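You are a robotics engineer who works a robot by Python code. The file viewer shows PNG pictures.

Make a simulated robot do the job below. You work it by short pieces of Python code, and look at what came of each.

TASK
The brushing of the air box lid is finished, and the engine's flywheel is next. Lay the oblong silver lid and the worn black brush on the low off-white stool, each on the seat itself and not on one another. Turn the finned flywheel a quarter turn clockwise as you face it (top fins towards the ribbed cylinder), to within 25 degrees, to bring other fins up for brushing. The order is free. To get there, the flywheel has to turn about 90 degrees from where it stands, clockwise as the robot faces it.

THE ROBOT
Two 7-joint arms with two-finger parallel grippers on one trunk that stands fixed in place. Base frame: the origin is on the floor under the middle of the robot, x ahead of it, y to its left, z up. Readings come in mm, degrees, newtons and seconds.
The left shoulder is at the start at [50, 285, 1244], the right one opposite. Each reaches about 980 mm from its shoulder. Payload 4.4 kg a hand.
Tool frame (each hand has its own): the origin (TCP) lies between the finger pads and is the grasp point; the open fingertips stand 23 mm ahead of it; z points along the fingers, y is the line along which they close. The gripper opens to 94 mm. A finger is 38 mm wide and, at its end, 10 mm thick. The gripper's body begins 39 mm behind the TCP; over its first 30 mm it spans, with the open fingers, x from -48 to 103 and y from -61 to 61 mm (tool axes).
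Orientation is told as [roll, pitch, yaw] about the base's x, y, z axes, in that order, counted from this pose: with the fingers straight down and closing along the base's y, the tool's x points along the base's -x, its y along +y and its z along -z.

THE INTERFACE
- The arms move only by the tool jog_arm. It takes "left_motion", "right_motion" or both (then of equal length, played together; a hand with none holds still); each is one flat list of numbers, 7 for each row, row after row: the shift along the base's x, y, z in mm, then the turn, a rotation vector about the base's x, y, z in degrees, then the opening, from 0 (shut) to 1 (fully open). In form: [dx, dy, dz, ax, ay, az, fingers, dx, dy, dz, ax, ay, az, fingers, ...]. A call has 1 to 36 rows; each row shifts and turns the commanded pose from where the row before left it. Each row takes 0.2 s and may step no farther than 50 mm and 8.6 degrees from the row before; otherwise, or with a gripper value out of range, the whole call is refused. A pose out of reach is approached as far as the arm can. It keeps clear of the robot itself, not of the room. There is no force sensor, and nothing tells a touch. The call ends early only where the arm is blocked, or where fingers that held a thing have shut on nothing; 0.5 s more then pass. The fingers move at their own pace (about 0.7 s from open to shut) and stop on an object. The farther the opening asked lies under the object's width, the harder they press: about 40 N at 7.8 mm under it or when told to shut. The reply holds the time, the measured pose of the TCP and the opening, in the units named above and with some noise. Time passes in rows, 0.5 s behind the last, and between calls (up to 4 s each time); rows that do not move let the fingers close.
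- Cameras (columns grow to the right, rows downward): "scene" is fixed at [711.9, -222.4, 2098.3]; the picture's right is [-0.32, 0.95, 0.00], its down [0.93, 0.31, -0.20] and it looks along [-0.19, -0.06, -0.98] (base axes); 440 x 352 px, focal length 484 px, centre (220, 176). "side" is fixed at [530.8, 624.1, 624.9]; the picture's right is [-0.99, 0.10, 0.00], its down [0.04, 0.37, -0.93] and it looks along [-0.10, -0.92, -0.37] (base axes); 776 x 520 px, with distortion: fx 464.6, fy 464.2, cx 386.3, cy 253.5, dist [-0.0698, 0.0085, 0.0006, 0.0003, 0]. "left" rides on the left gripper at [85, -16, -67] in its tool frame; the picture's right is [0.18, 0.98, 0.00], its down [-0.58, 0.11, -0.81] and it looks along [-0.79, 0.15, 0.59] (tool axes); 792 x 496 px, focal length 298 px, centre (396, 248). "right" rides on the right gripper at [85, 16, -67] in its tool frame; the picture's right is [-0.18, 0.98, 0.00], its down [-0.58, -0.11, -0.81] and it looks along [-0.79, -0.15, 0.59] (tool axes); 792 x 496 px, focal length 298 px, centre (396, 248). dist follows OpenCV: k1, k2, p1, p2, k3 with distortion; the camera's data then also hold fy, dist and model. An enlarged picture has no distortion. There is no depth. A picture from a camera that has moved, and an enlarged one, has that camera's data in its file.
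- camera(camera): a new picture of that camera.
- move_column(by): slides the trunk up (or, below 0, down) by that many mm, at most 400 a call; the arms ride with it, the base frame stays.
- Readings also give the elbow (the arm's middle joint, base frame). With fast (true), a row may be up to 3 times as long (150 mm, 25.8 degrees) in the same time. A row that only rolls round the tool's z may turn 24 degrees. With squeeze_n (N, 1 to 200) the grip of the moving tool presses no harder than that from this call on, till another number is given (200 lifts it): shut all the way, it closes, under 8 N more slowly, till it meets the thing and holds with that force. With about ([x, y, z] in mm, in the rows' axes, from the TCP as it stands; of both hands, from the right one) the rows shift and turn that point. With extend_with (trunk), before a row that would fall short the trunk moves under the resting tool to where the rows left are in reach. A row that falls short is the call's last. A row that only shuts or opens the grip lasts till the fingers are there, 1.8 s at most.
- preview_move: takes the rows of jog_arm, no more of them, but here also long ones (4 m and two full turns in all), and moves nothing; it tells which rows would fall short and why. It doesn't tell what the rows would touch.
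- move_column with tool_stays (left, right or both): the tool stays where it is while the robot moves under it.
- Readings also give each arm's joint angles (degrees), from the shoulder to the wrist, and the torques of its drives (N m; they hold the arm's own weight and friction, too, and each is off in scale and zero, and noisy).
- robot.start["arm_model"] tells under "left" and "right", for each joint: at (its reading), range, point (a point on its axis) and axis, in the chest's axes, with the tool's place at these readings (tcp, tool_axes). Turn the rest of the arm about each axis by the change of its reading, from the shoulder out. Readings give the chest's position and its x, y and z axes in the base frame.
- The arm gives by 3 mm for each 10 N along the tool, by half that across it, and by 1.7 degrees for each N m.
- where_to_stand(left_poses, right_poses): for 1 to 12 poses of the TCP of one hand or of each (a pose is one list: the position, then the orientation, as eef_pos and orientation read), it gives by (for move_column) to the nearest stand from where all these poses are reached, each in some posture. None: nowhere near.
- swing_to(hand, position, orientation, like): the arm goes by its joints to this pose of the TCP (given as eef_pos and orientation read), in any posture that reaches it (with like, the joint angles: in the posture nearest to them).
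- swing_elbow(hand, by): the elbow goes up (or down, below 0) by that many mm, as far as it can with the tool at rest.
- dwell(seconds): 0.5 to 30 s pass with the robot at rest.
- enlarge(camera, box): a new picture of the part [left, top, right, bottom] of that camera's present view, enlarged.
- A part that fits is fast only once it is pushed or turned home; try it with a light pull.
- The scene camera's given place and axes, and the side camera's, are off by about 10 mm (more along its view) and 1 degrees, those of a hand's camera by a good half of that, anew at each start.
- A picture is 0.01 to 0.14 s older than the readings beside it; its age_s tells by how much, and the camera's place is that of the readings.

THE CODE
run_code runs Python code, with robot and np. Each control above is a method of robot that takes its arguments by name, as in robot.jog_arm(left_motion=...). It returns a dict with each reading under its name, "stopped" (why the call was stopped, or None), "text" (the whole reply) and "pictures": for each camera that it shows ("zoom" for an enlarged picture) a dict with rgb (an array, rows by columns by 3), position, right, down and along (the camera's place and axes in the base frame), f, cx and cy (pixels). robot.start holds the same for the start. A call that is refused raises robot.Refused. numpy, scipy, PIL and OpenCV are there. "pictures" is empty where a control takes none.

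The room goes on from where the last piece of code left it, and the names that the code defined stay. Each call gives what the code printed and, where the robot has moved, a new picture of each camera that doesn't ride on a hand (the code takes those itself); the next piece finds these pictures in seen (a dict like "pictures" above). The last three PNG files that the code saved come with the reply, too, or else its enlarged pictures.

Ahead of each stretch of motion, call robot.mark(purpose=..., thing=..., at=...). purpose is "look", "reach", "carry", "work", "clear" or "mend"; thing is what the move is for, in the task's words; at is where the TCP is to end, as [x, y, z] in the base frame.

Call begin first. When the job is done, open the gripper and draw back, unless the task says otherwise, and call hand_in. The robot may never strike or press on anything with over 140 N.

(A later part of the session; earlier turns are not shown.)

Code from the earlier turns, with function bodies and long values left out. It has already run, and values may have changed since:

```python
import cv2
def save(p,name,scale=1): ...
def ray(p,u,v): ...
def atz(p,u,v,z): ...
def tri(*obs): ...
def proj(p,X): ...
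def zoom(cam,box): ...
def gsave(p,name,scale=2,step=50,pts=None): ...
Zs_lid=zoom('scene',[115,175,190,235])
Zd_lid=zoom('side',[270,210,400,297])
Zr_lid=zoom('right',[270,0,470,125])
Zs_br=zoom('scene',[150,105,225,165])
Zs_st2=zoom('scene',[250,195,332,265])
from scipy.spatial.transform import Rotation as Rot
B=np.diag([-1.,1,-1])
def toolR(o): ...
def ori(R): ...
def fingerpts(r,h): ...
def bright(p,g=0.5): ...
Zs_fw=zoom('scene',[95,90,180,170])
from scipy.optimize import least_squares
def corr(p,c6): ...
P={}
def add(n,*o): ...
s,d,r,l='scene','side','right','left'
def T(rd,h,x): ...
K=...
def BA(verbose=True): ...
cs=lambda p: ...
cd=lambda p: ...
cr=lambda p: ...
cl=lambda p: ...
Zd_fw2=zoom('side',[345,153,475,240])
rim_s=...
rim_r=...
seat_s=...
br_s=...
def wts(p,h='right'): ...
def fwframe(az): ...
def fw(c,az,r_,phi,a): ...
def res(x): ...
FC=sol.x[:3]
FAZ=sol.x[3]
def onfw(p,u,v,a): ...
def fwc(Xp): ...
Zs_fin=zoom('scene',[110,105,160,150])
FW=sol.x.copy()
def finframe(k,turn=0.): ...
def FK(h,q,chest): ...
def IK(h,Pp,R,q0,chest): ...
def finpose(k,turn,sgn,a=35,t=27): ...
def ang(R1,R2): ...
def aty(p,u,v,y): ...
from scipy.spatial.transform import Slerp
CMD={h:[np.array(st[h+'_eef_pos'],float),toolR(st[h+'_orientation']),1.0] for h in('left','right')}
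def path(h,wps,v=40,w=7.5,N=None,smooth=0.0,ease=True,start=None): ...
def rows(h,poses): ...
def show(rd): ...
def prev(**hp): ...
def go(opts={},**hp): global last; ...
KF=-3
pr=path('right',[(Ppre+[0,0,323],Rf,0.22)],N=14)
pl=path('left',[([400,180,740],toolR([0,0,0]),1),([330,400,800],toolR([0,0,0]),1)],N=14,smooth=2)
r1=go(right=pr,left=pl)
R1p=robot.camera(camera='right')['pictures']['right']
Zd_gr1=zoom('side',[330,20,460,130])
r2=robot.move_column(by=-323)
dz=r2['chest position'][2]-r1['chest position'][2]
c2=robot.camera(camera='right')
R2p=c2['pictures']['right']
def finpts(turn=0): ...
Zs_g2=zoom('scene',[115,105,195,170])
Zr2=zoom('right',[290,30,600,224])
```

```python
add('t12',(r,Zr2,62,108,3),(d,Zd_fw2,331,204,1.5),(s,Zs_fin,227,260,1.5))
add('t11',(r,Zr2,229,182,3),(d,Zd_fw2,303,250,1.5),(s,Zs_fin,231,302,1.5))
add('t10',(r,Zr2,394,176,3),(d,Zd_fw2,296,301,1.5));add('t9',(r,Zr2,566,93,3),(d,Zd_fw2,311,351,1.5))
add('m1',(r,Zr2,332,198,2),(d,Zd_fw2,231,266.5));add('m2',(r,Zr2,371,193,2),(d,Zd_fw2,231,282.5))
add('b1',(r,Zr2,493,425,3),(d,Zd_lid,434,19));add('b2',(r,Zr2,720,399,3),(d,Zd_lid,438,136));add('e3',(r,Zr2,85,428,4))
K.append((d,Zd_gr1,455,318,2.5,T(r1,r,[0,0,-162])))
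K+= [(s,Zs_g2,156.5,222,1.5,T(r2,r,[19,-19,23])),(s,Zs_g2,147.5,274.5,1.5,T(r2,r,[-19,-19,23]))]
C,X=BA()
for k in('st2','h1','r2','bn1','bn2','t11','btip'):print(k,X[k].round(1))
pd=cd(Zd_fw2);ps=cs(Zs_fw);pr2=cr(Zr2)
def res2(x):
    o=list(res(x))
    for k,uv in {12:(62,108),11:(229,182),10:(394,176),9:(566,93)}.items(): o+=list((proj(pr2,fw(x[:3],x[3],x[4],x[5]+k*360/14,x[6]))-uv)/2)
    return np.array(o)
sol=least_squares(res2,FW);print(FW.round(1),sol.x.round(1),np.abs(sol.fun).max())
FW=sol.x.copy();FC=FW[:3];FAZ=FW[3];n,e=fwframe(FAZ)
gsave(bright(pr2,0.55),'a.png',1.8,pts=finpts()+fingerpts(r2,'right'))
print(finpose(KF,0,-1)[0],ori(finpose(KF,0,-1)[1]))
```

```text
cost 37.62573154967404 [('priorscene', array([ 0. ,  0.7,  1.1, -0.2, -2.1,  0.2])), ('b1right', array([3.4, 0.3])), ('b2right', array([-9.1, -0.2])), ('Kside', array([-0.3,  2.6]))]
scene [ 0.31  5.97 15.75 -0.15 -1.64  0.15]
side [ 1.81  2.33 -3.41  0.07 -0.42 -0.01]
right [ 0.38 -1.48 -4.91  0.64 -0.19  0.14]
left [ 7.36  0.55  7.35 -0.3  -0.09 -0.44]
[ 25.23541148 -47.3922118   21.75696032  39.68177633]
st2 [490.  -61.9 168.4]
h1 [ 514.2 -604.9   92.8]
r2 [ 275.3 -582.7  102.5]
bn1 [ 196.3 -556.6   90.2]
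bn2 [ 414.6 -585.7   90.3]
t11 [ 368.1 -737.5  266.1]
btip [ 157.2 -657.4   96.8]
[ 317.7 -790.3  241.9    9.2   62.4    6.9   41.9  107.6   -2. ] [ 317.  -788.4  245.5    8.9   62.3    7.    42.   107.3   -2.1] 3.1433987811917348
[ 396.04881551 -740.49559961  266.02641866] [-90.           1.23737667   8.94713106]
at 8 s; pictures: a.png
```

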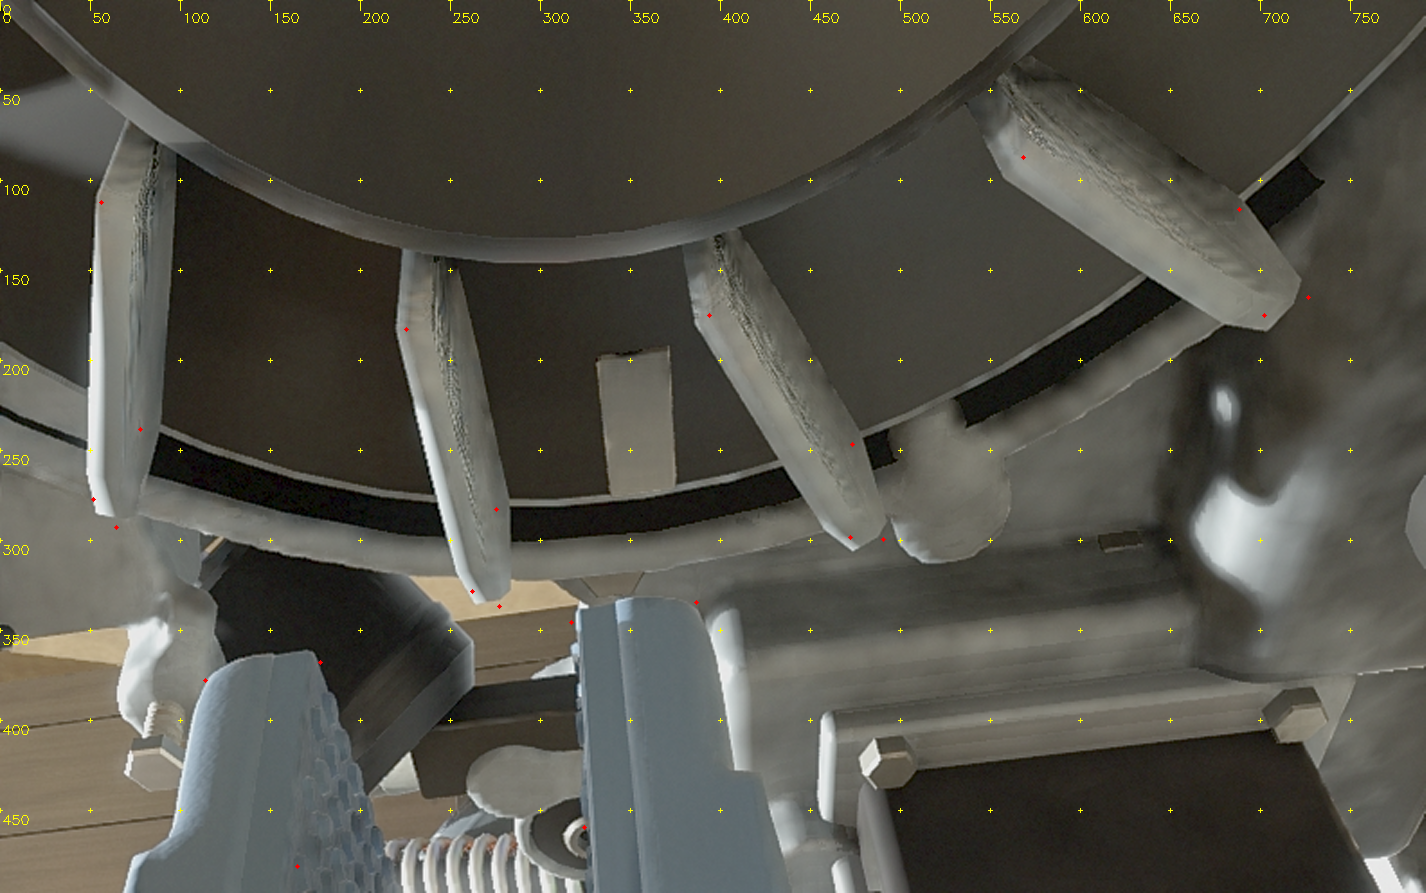

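```python
del P['b1'],P['b2']
C,X=BA()
for k in('st2','h1','r2','bn1','bn2','t11','btip'):print(k,X[k].round(1))
pd=cd(Zd_fw2);ps=cs(Zs_fw);pr2=cr(Zr2)
sol=least_squares(res2,FW);print(FW.round(1),sol.x.round(1),np.abs(sol.fun).max())
FW=sol.x.copy();FC=FW[:3];FAZ=FW[3];n,e=fwframe(FAZ)
gsave(bright(pr2,0.55),'a.png',1.8,pts=finpts()+fingerpts(r2,'right'))
print(finpose(KF,0,-1)[0],ori(finpose(KF,0,-1)[1]), fwc(X['m1']),fwc(X['m2']))
AG=38
pin=path('right',[finpose(KF,0,-1,a=75)+(0.22,),finpose(KF,0,-1,a=AG)+(0.22,)],v=20)
turn=[list(finpose(KF,t_,-1,a=AG))+[0] for t_ in np.linspace(0,90,16)[1:]]
prev(right=pin+turn)
```

```text
cost 17.815184834905704 [('priorscene', array([ 0. ,  0.7,  1.1, -0.2, -2.1,  0.2])), ('Kside', array([-0.2,  2.7]))]
scene [ 0.15  5.34 15.39 -0.17 -1.64  0.15]
side [ 1.97  2.65 -3.59  0.08 -0.44  0.  ]
right [ 0.26 -1.44 -5.17  0.62 -0.14  0.09]
left [ 7.35  0.61  7.15 -0.32 -0.08 -0.44]
[ 25.35349844 -47.58222921  21.76235536  39.69279527]
st2 [490.2 -61.8 168.3]
h1 [ 514.4 -604.9   92.7]
r2 [ 275.5 -582.7  102.5]
bn1 [ 196.5 -556.6   90.2]
bn2 [ 414.8 -585.6   90.4]
t11 [ 368.2 -737.6  266.2]
btip [ 157.4 -657.4   96.9]
[ 317.  -788.4  245.5    8.9   62.3    7.    42.   107.3   -2.1] [ 317.1 -788.5  245.5    9.    62.3    7.    41.9  107.4   -2. ] 2.7391568386965446
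[ 396.15959723 -740.55455224  266.1038979 ] [-90.           1.17690554   8.99944528] [ 86.  -87.3   1.3] [ 86.2 -93.    1.6]
every row is in reach
at 8 s; pictures: scene, side, a.png
```

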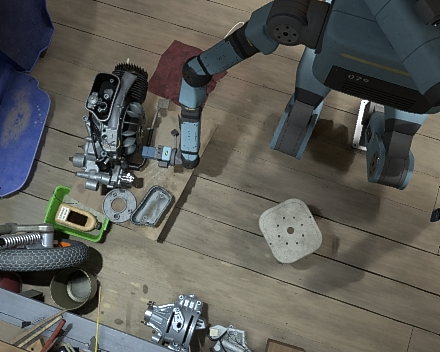

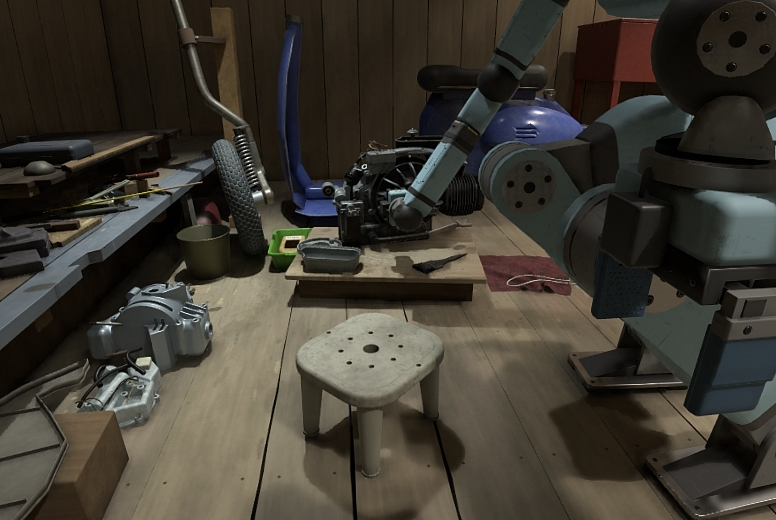

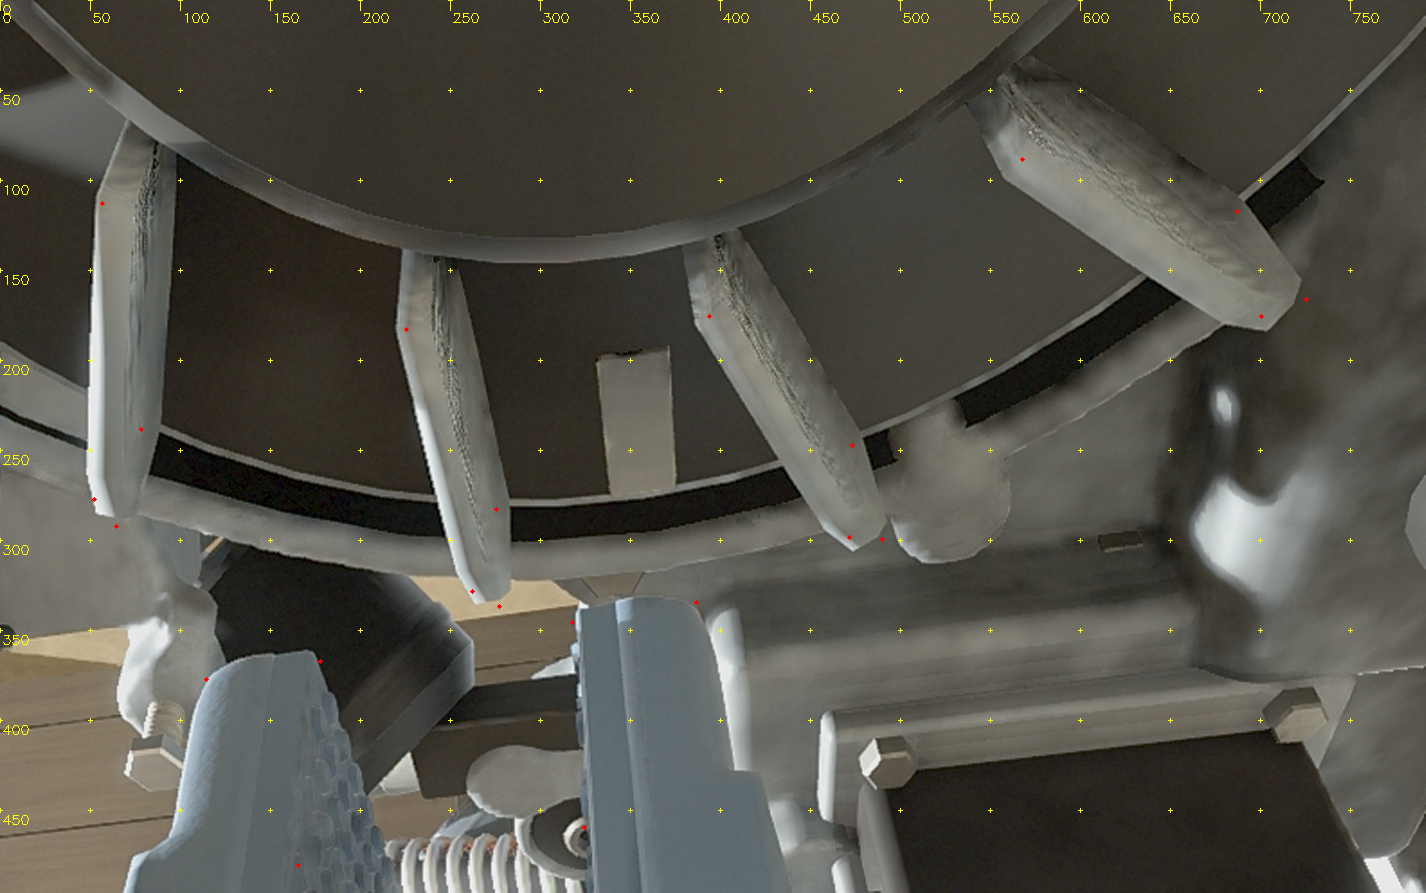

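```python
robot.mark(purpose='reach',thing='finned flywheel',at=[float(x) for x in pin[-1][0].round()])
r3=go(right=pin+[[pin[-1][0],pin[-1][1],0.0]],opts=dict(squeeze_n=30))
R3p=robot.camera(camera='right')['pictures']['right'];gsave(bright(cr(R3p),0.55),'a.png',1.6,pts=finpts())
```

```text
right err [ 1.5  0.2 -0.4] 0.29
clock: 10.3
left_eef_pos: [329.7, 399.6, 477.0]
left_orientation: [0.0, 0.0, 0.1]
left_grip_width: 94.1
left_joint angles: [-13.5, 58.9, -19.6, 125.1, 45.4, -83.2, 39.7]
left_joint torques: [5.2, 14.49, 6.64, 7.93, 0.11, -0.07, -0.1]
left_elbow: [15.4, 641.4, 699.5]
right_eef_pos: [397.2, -737.4, 265.7]
right_orientation: [-90.0, 0.9, 9.1]
right_grip_width: 2.9
right_joint angles: [16.5, 38.9, -61.4, 38.9, -29.5, -81.6, 55.8]
right_joint torques: [10.64, 23.6, 2.65, 1.09, -0.46, -0.55, -0.04]
right_elbow: [152.4, -535.1, 602.0]
right joints allow a turn about the tool's z of: [120.0, -240.0]
trunk travel left (down, up): [0.0, 563.0]
chest position: [-0.5, -0.1, 921.7]
chest axes: [[1.0, 0.0, 0.0], [0.0, 1.0, 0.0], [0.0, 0.0, 1.0]]
at 10 s; pictures: scene, side, a.png
```

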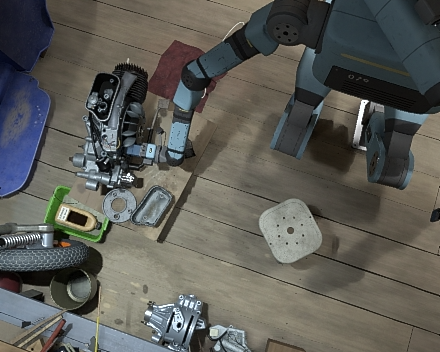

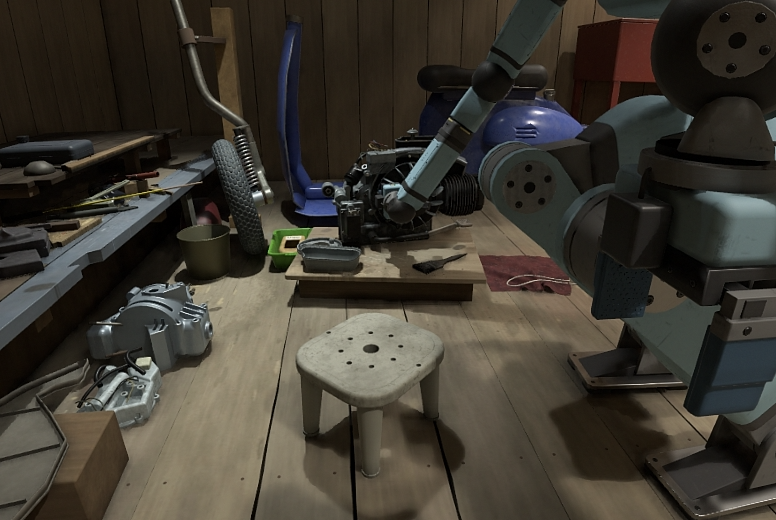

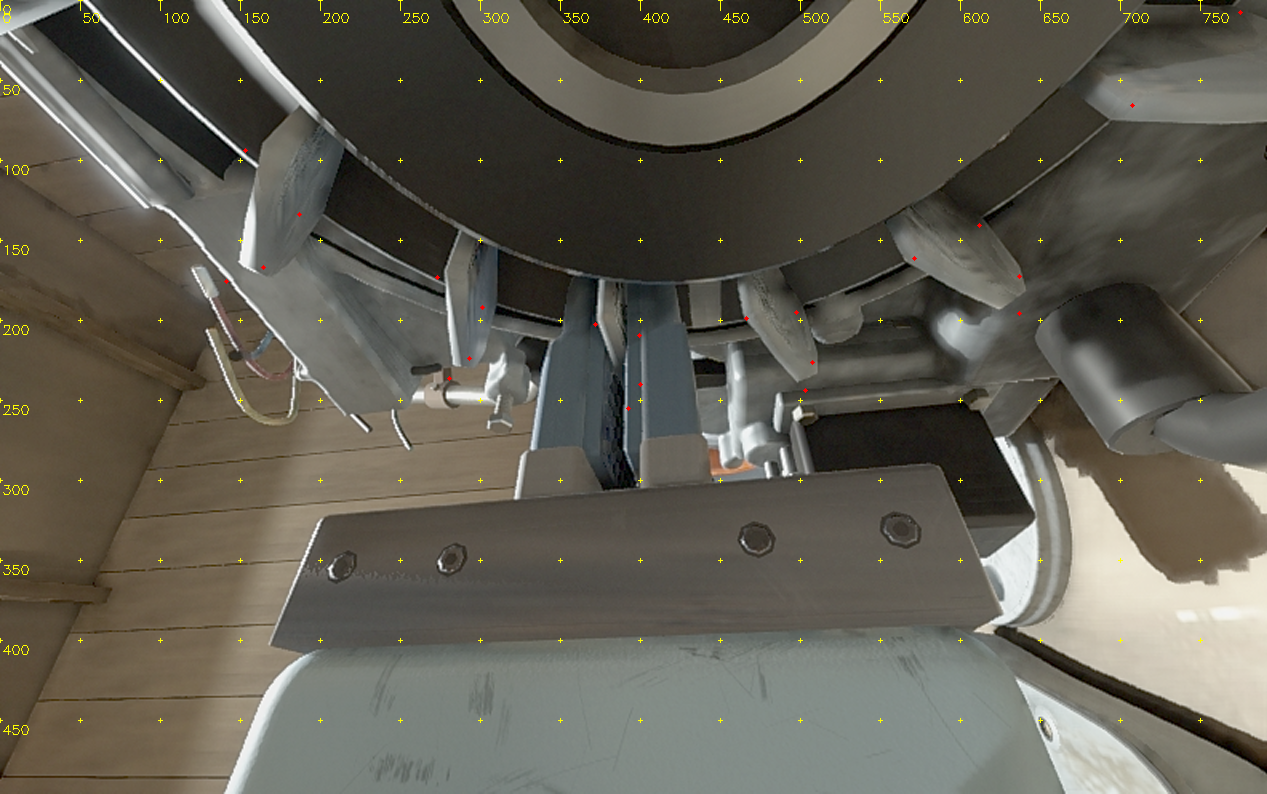

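```python
fp=lambda t_:list(finpose(KF,t_,-1,a=AG))+[0]
robot.mark(purpose='work',thing='finned flywheel',at=[float(x) for x in fp(90)[0].round()])
r4=go(right=[fp(t_) for t_ in(2,6,10)])
err=np.linalg.norm(np.array(r4['right_eef_pos'])-fp(10)[0])
if r4['stopped'] is None and err<6 and r4['right_grip_width']<6:
    r5=go(right=[fp(t_) for t_ in(13,18,24,30,36,42,48,54,60,66,72,78,83,87,90)])
R5p=robot.camera(camera='right')['pictures']['right'];gsave(bright(cr(R5p),0.55),'a.png',1.6,pts=finpts(90))
Zd5=zoom('side',[330,140,490,247]);gsave(bright(cd(Zd5),0.55),'b.png',1.6,pts=finpts(90)+[X['e1'],X['e2'],X['e3'],X['p1']])
```

```text
right err [ 1.7  1.2 -0.3] 0.2
clock: 11.3
left_eef_pos: [329.2, 399.9, 477.1]
left_orientation: [0.0, 0.0, 0.1]
left_grip_width: 94.1
left_joint angles: [-13.5, 58.9, -19.6, 125.1, 45.4, -83.2, 39.7]
left_joint torques: [5.92, 14.12, 6.57, 7.75, 0.05, -0.17, -0.04]
left_elbow: [15.1, 642.0, 698.9]
right_eef_pos: [392.6, -737.2, 280.4]
right_orientation: [-90.1, -9.0, 9.0]
right_grip_width: 2.9
right_joint angles: [14.3, 41.8, -59.1, 45.1, -29.9, -83.7, 63.8]
right_joint torques: [7.67, 25.65, 3.22, 0.27, -0.07, -0.79, 0.02]
right_elbow: [139.9, -549.4, 606.3]
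right joints allow a turn about the tool's z of: [110.0, -250.0]
trunk travel left (down, up): [0.0, 563.0]
chest position: [-0.5, -0.1, 921.7]
chest axes: [[1.0, 0.0, 0.0], [0.0, 1.0, 0.0], [0.0, 0.0, 1.0]]
right err [-0.8  1.2  1.6] 0.27
clock: 14.7
left_eef_pos: [329.1, 400.1, 476.8]
left_orientation: [-0.1, 0.0, 0.1]
left_grip_width: 94.1
left_joint angles: [-13.5, 59.0, -19.5, 125.2, 45.4, -83.2, 39.7]
left_joint torques: [5.26, 14.23, 6.75, 7.66, 0.09, -0.03, -0.06]
left_elbow: [17.2, 642.6, 699.6]
right_eef_pos: [290.1, -753.0, 332.7]
right_orientation: [-90.9, -89.0, 10.1]
right_grip_width: 2.9
right_joint angles: [-6.8, 52.9, -42.5, 68.7, -33.8, -89.6, 141.8]
right_joint torques: [3.14, 25.25, 3.88, 2.56, -0.06, 0.14, 0.14]
right_elbow: [34.1, -610.2, 657.6]
right joints allow a turn about the tool's z of: [40.0, -340.0]
trunk travel left (down, up): [0.0, 563.0]
chest position: [-0.5, -0.1, 920.9]
chest axes: [[1.0, 0.0, 0.0004], [0.0, 1.0, -0.001], [-0.0004, 0.001, 1.0]]
at 15 s; pictures: scene, side, a.png, b.png
```

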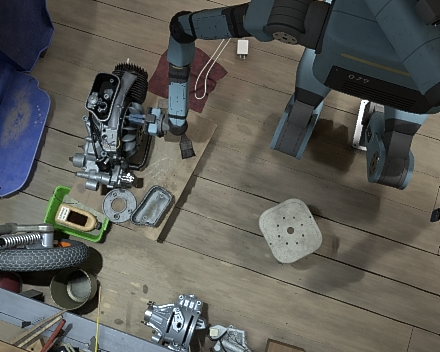

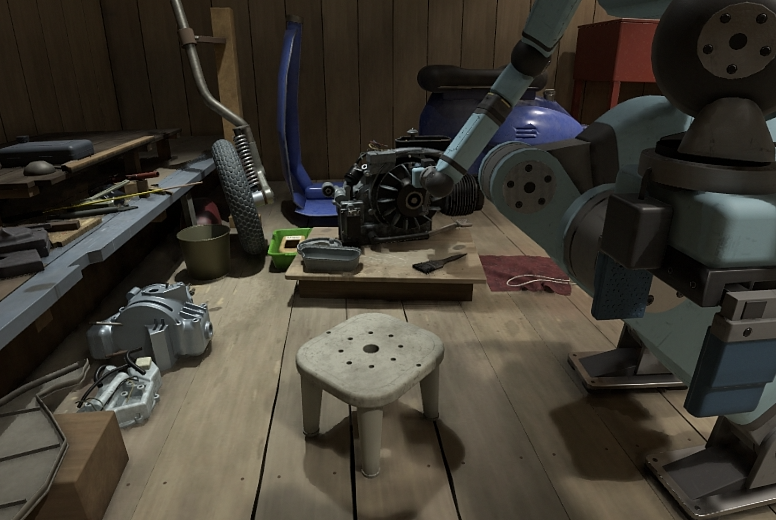

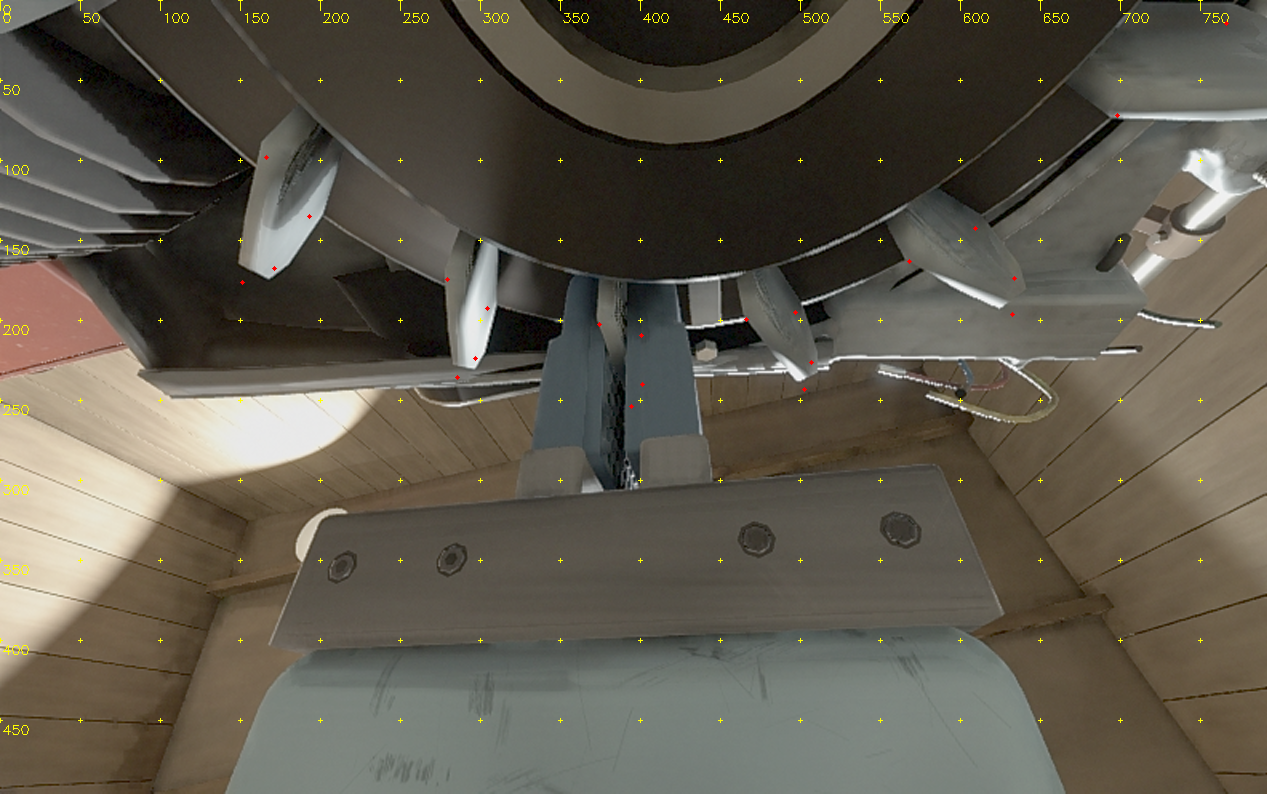

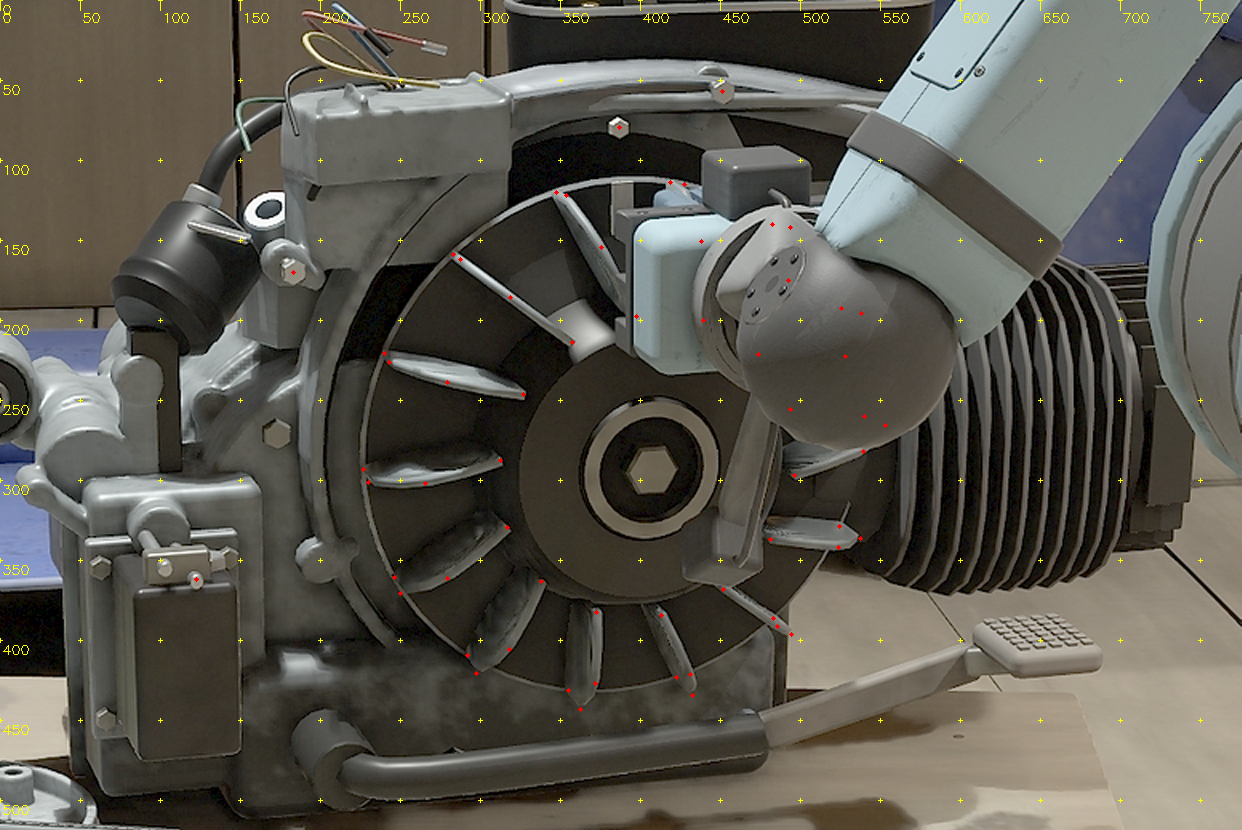

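```python
ZR=132
rim=np.array([atz(cs(Zs_lid),*q,ZR) for q in rim_s]);rimr=np.array([atz(cr(Zr_lid),*q,ZR) for q in rim_r])
print(rim[3:8].round(1).tolist(),rimr[3:7].round(1).tolist())
wl=np.r_[rim[4:8],rimr[3:7]];kk=np.polyfit(wl[:,0],wl[:,1],1);LY=np.degrees(np.arctan(kk[0]));print('wall yaw',LY)
Rz=lambda a:Rot.from_euler('z',a,degrees=True).as_matrix();Rx=lambda a:Rot.from_euler('x',a,degrees=True).as_matrix();Ry=lambda a:Rot.from_euler('y',a,degrees=True).as_matrix()
RL=Rz(LY)@Rx(-10)@Ry(-27)@B
GL=np.array([544,np.polyval(kk,544),ZR])+Rz(LY)@[0,-3,0];print(GL,ori(RL),np.linalg.norm(GL-162*RL[:,2]-[50,-285,921.5]))
seat=np.array([atz(cs(Zs_st2),*q,165) for q in seat_s]);rect=cv2.minAreaRect(seat[:,:2].astype(np.float32));print(rect)
SC=np.r_[rect[0],168.5];SA=44.3;su=Rz(SA)[:,0];sv=Rz(SA)[:,1]
lrect=cv2.minAreaRect(rim[:,:2].astype(np.float32));LC=np.r_[lrect[0],89.5];print(lrect)
dyaw=SA-LY;LT=SC-40*sv-2*su
tfl=lambda p:(np.array(p)-LC)@Rz(dyaw).T+LT
brush=np.array([atz(cs(Zs_br),*q,99) for q in br_s]);btip=brush[:2].mean(0);bend=brush[6:8].mean(0);BY=np.degrees(np.arctan2(*(bend-btip)[[1,0]]));print('brush',btip,bend,BY,np.linalg.norm(bend-btip))
BC=(btip+bend)/2;BC[2]=89.5;BT=SC+60*sv-8*su
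tfb=lambda p:(np.array(p)-BC)@Rz(SA-BY).T+BT
gsave(cs(zoom('scene',[245,190,340,270])),'a.png',2.2,pts=list(tfl(np.r_[rim,rimr])-[0,0,42])+list(tfb(brush))+[tfl(GL)-[0,0,42]])
PL=tfl(GL);RLp=Rz(dyaw)@RL;print(PL,ori(RLp))
back=list(finpose(KF,90,-1,a=100))+[.2]
prev(right=[back,[GL-70*RL[:,2],RL,.35],[GL,RL,.35],[GL+[-10,10,130],RL,0],[np.array([520,-300,290]),Rz(dyaw/2)@RL,0],[PL+[0,0,50],RLp,0],[PL,RLp,0]])
```

```text
[[509.2, -557.1, 132.0], [533.7, -557.2, 132.0], [569.7, -567.9, 132.0], [608.1, -577.6, 132.0], [638.5, -585.7, 132.0]] [[523.3, -555.2, 132.0], [558.1, -563.8, 132.0], [597.4, -573.9, 132.0], [637.4, -583.6, 132.0]]
wall yaw -14.545716890703392
[ 543.24654274 -563.33871639  132.        ] [-11.19399382 -26.55734957  -9.4894581 ] 811.2076285170515
((490.74237060546875, -62.31828308105469), (231.03260803222656, 209.84661865234375), 44.196563720703125)
((575.1948852539062, -623.564453125), (106.30863952636719, 187.5772705078125), 74.82534790039062)
brush [ 157.55091711 -656.86816347   99.        ] [ 324.89824192 -550.8564742    99.        ] 32.353564373222945 198.09998834829747
[449.17948237 -88.52604609 211.        ] [-11.19399382 -26.55734957  49.35625879]
every row is in reach
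at 15 s; pictures: scene, side, a.png
```

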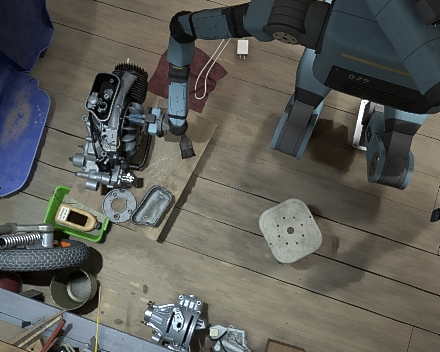

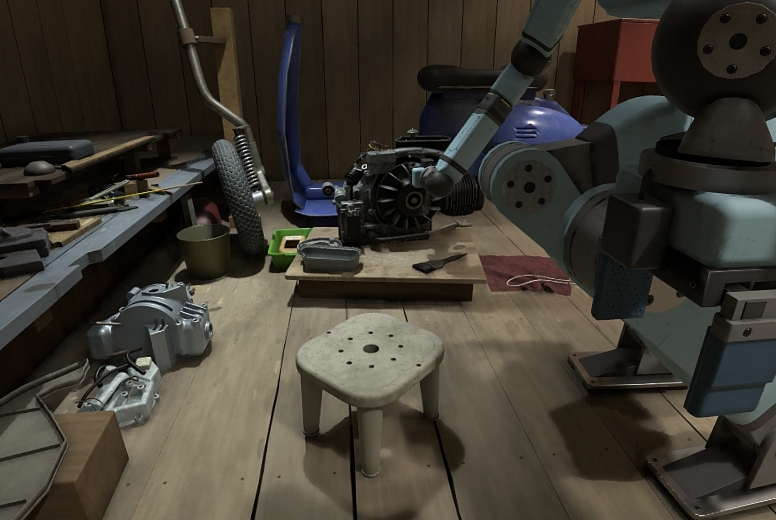

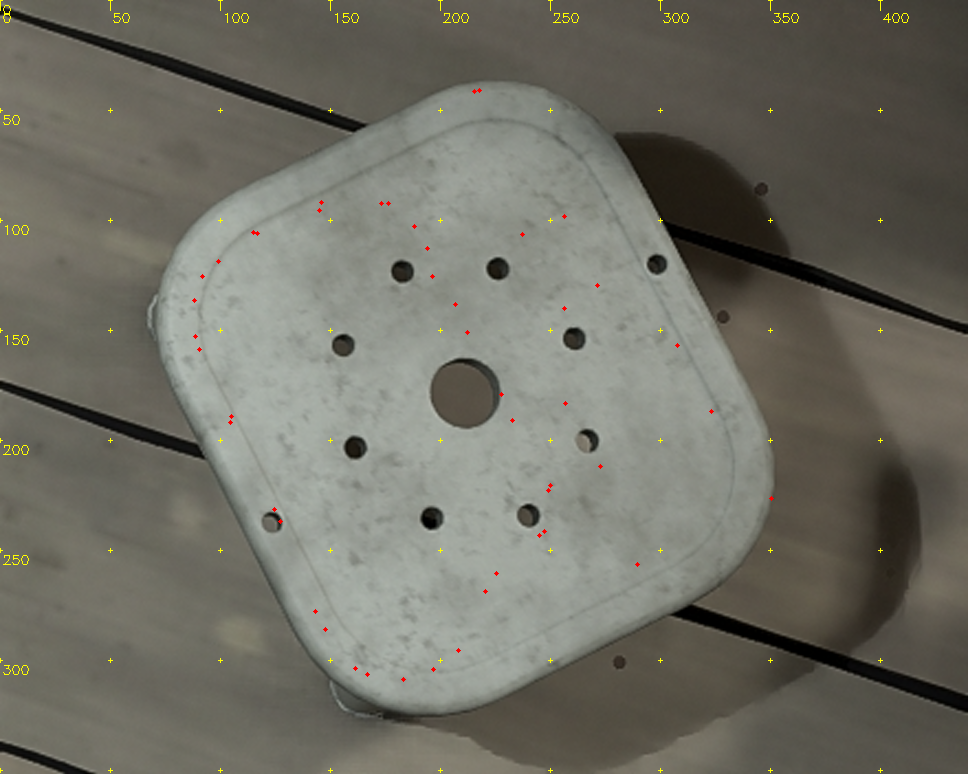

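```python
robot.mark(purpose='clear',thing='finned flywheel',at=[float(x) for x in back[0].round()])
op=[CMD['right'][0],CMD['right'][1],.2]
pre=[GL-65*RL[:,2],RL,.36]
pp=[op]+path('right',[list(finpose(KF,90,-1,a=92))+[.2]],v=25,start=op,N=3)
r6=go(right=pp)
robot.mark(purpose='reach',thing='oblong silver lid',at=[float(x) for x in GL.round()])
Rm=Slerp([0,1],Rot.from_matrix([CMD['right'][1],RL]))(0.5).as_matrix()
pp=path('right',[([385,-600,290],Rm,.3),pre],smooth=2)
r7=go(right=pp)
R7p=robot.camera(camera='right')['pictures']['right']
def gpts(Pp,R,w): return [Pp+R@np.array([x,s_*(w/2+t_),23]) for x in(-19,19) for s_ in(-1,1) for t_ in(0,10)]
gsave(bright(cr(R7p),0.7),'a.png',1.8,pts=list(rim)+list(rimr)+gpts(GL,RL,34))
Zd7=zoom('side',[280,140,500,287]);gsave(bright(cd(Zd7),0.55),'b.png',1.6,pts=finpts(90)+fingerpts(r7,'right'))
```

```text
right err [ 0.1  1.9 -1.6] 0.22
clock: 16.1
left_eef_pos: [329.2, 399.9, 477.2]
left_orientation: [0.0, 0.0, 0.1]
left_grip_width: 94.1
left_joint angles: [-13.5, 59.0, -19.5, 125.2, 45.4, -83.2, 39.7]
left_joint torques: [5.21, 14.6, 6.88, 7.97, 0.11, -0.01, -0.03]
left_elbow: [17.2, 642.6, 699.6]
right_eef_pos: [282.5, -699.0, 329.5]
right_orientation: [-86.0, -88.8, 5.2]
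right_grip_width: 18.9
right_joint angles: [-8.9, 51.3, -42.4, 75.0, -35.3, -96.1, 140.0]
right_joint torques: [3.48, 25.23, 4.6, 4.62, -0.52, -0.49, 0.01]
right_elbow: [23.6, -603.7, 648.9]
right joints allow a turn about the tool's z of: [40.0, -340.0]
trunk travel left (down, up): [0.0, 563.0]
chest position: [-1.0, 0.1, 920.6]
chest axes: [[1.0, 0.0, 0.0], [0.0, 1.0, 0.0], [0.0, 0.0, 1.0]]
right err [ 1.6  0.4 -0.3] 0.45
clock: 19.1
left_eef_pos: [329.2, 400.0, 477.2]
left_orientation: [0.0, 0.0, 0.1]
left_grip_width: 94.1
left_joint angles: [-13.5, 59.0, -19.5, 125.2, 45.4, -83.2, 39.7]
left_joint torques: [4.8, 14.51, 7.19, 8.01, 0.09, -0.01, -0.11]
left_elbow: [17.2, 642.6, 699.6]
right_eef_pos: [518.8, -545.8, 188.7]
right_orientation: [-11.1, -27.0, -9.5]
right_grip_width: 32.7
right_joint angles: [23.7, 41.8, -67.0, 54.4, 18.0, -30.6, 62.7]
right_joint torques: [13.2, 20.33, 4.7, 4.17, -0.25, -0.05, 0.08]
right_elbow: [187.0, -552.2, 624.9]
right joints allow a turn about the tool's z of: [160.0, -300.0]
trunk travel left (down, up): [0.0, 563.0]
chest position: [-1.0, 0.1, 920.8]
chest axes: [[1.0, 0.0001, 0.0], [-0.0001, 1.0, 0.0], [0.0, 0.0, 1.0]]
at 19 s; pictures: scene, side, a.png, b.png
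```

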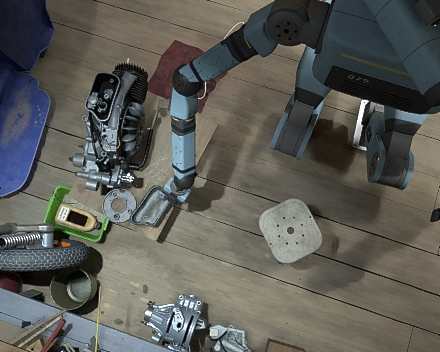

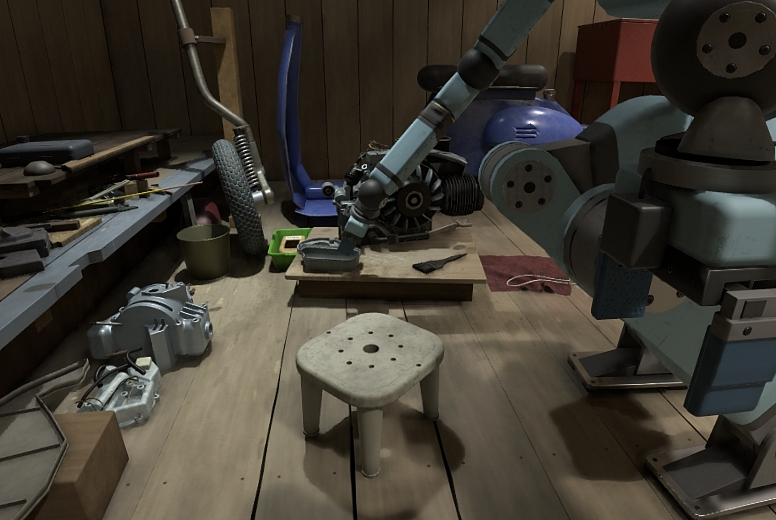

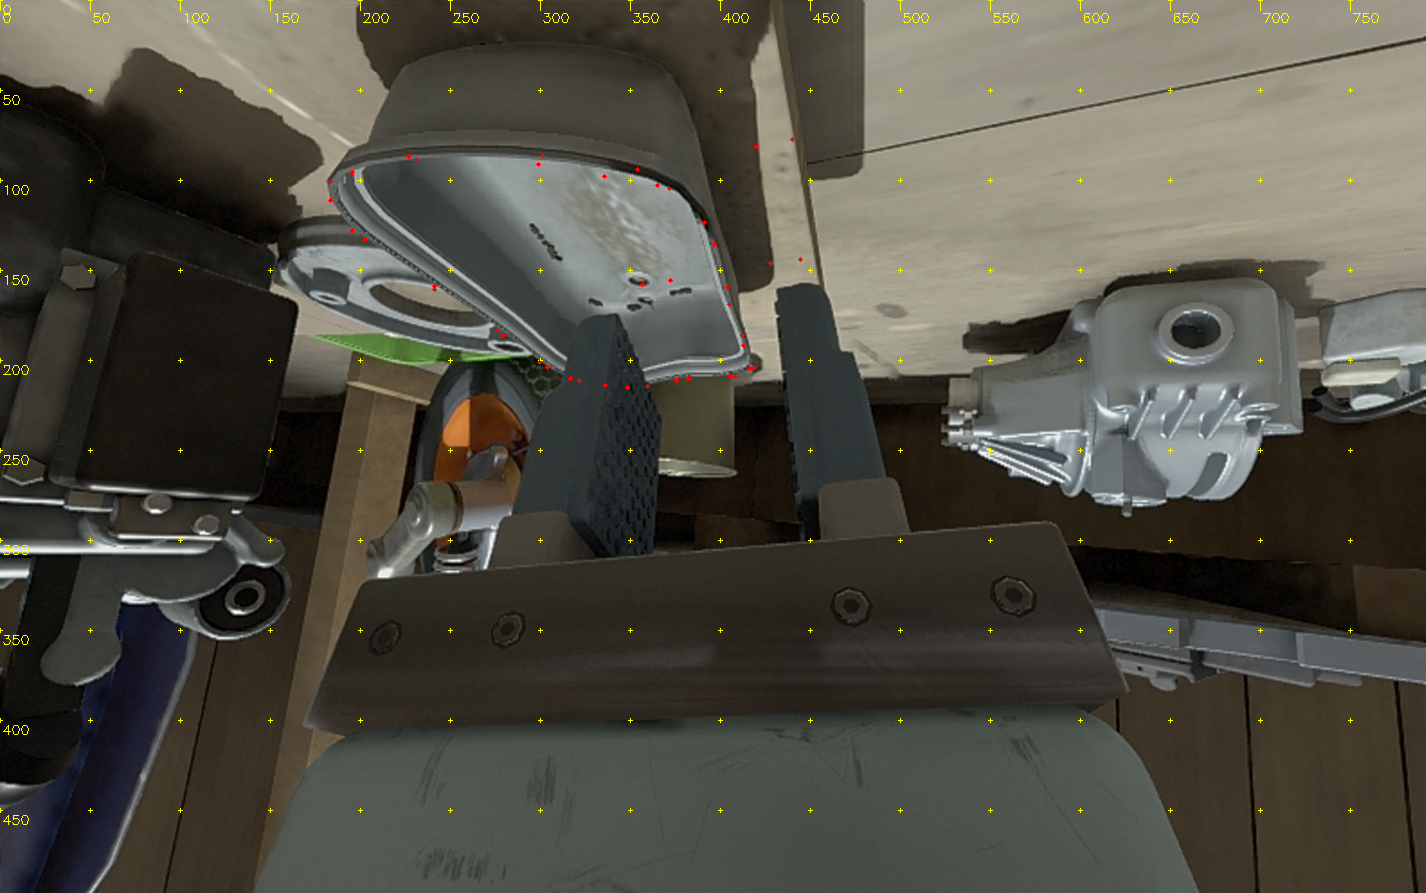

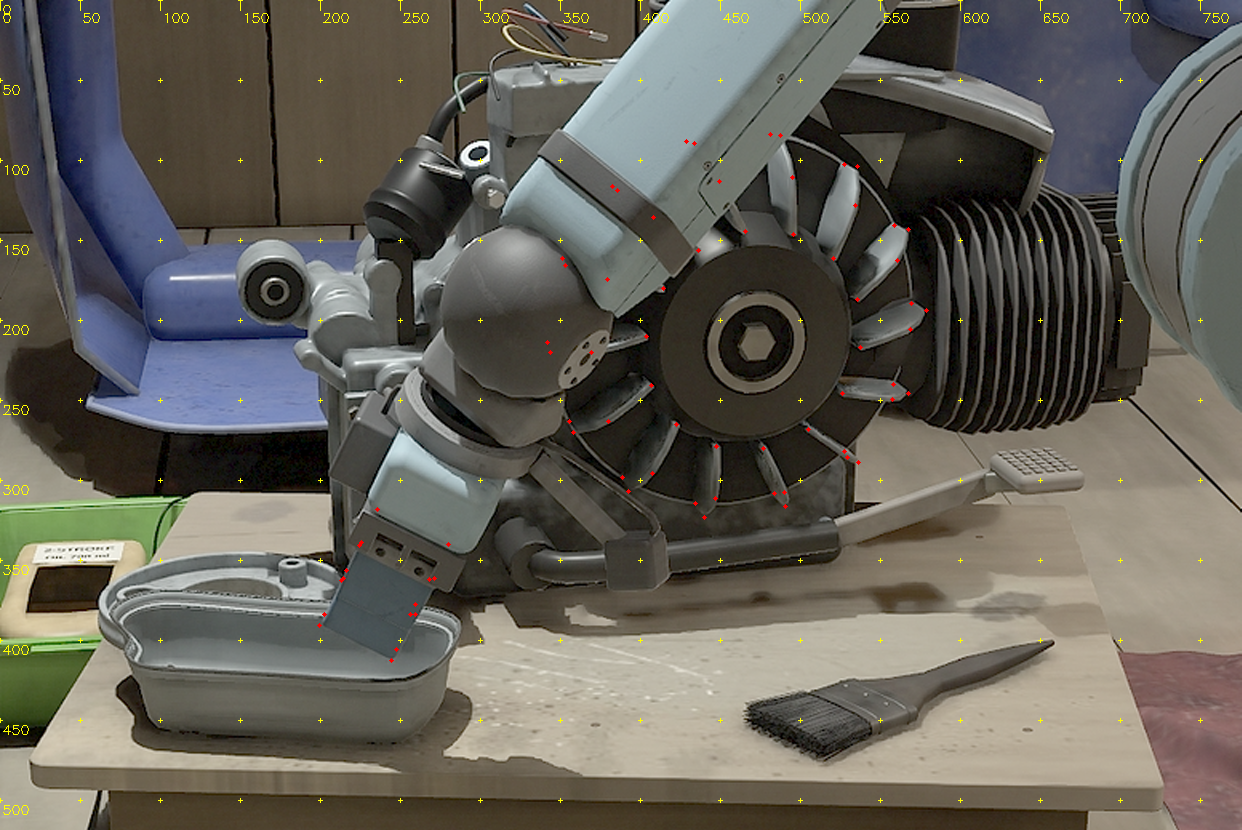

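```python
GL=GL+[0,0.5,0]
pp=path('right',[[GL,RL,.36]],v=22)
r8=go(right=pp+[[GL,RL,0.]],opts=dict(squeeze_n=40))
R8p=robot.camera(camera='right')['pictures']['right']
gsave(bright(cr(R8p),0.7),'a.png',1.5,pts=list(rim)+list(rimr))
Zd8=zoom('side',[270,210,400,297]);gsave(bright(cd(Zd8),0.6),'b.png',1.6,pts=list(rim))
```

```text
right err [1.2 0.8 0.3] 0.12
clock: 21.1
left_eef_pos: [329.2, 399.9, 477.1]
left_orientation: [0.0, 0.0, 0.0]
left_grip_width: 94.1
left_joint angles: [-13.5, 59.0, -19.6, 125.2, 45.4, -83.2, 39.7]
left_joint torques: [5.68, 13.74, 7.1, 7.9, 0.11, -0.09, -0.15]
left_elbow: [17.2, 642.6, 699.6]
right_eef_pos: [544.4, -562.0, 132.3]
right_orientation: [-11.3, -26.6, -9.5]
right_grip_width: 7.3
right_joint angles: [29.7, 27.7, -70.9, 23.5, 33.0, -16.0, 46.5]
right_joint torques: [15.87, 14.71, 1.68, -0.34, -0.11, 0.18, 0.09]
right_elbow: [244.4, -462.8, 593.2]
right joints allow a turn about the tool's z of: [270.0, -280.0]
trunk travel left (down, up): [0.0, 563.0]
chest position: [-1.1, 0.2, 920.8]
chest axes: [[1.0, 0.0, 0.0001], [0.0, 1.0, -0.0002], [-0.0001, 0.0002, 1.0]]
at 21 s; pictures: scene, side, a.png, b.png
```

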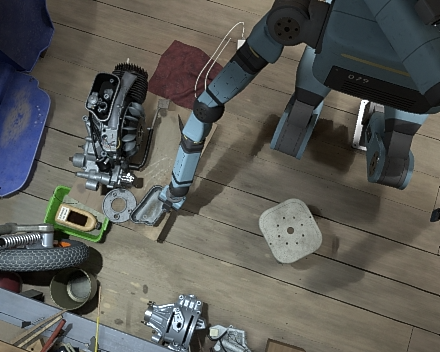

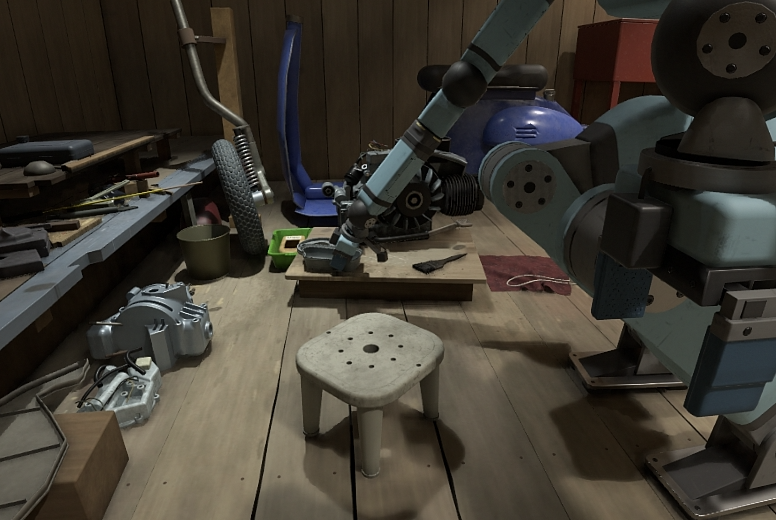

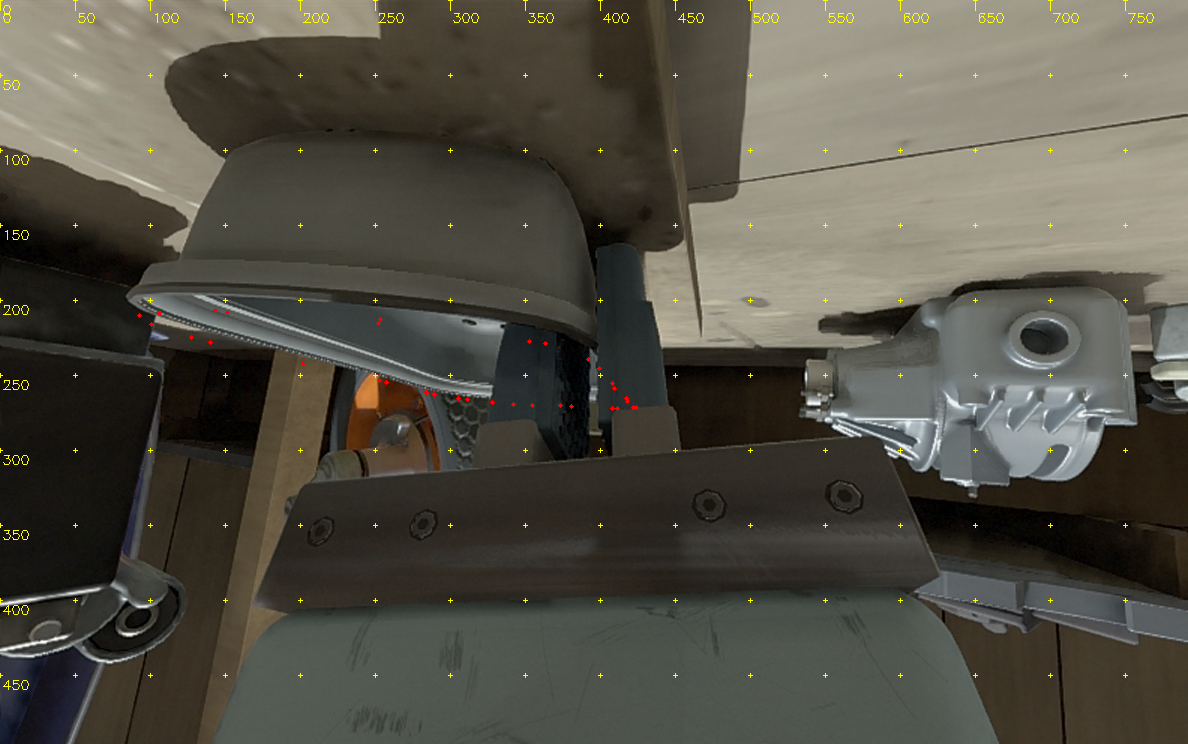

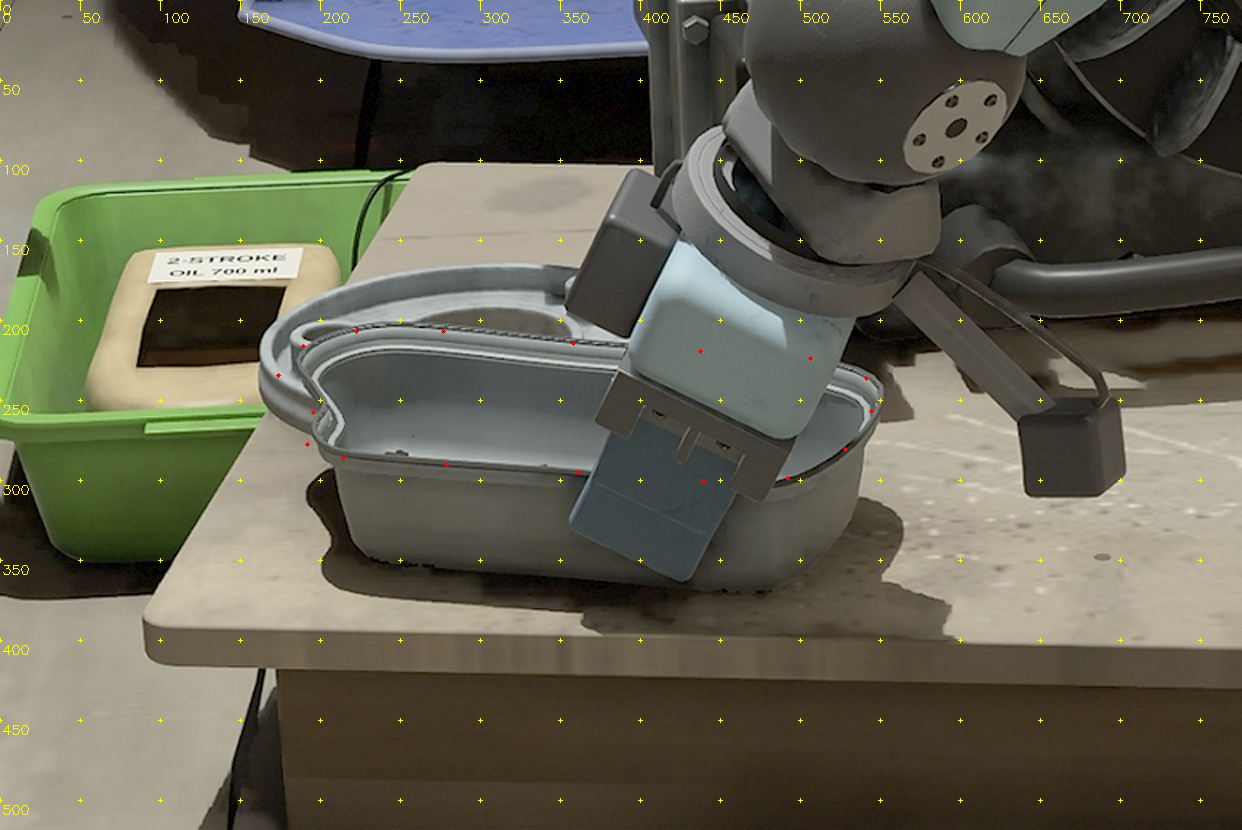

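```python
Zs8=zoom('scene',[115,175,190,235])
robot.mark(purpose='carry',thing='oblong silver lid',at=[float(x) for x in PL.round()])
pp=path('right',[[GL+[-1,2,25],RL,0],[GL+[-5,15,70],RL,0]],v=25,smooth=0.5)
r9=go(right=pp)
R9p=robot.camera(camera='right')['pictures']['right']
gsave(bright(cr(R9p),0.7),'a.png',1.5)
Zd9=zoom('side',[270,195,400,282]);gsave(bright(cd(Zd9),0.6),'b.png',1.6,pts=list(rim+[-5,15,70]))
gsave(cs(Zs8),'c.png',2.5,pts=list(rim))
```

```text
right err [ 0.6  1.2 -1.7] 0.31
clock: 22.5
left_eef_pos: [329.2, 399.8, 477.2]
left_orientation: [0.0, 0.0, 0.1]
left_grip_width: 94.1
left_joint angles: [-13.5, 58.9, -19.6, 125.2, 45.4, -83.2, 39.7]
left_joint torques: [5.41, 14.86, 7.08, 7.85, 0.13, -0.06, -0.07]
left_elbow: [17.2, 642.6, 699.6]
right_eef_pos: [538.8, -546.6, 200.3]
right_orientation: [-10.9, -26.4, -9.6]
right_grip_width: 7.1
right_joint angles: [26.7, 41.9, -68.8, 53.8, 22.5, -31.3, 59.6]
right_joint torques: [15.77, 20.1, 5.19, 3.18, -0.3, 0.08, 0.04]
right_elbow: [201.7, -550.9, 633.9]
right joints allow a turn about the tool's z of: [170.0, -290.0]
trunk travel left (down, up): [0.0, 563.0]
chest position: [-0.9, -0.0, 921.1]
chest axes: [[1.0, 0.0, -0.0001], [0.0, 1.0, 0.0001], [0.0001, -0.0001, 1.0]]
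at 22 s; pictures: scene, side, a.png, b.png, c.png
```

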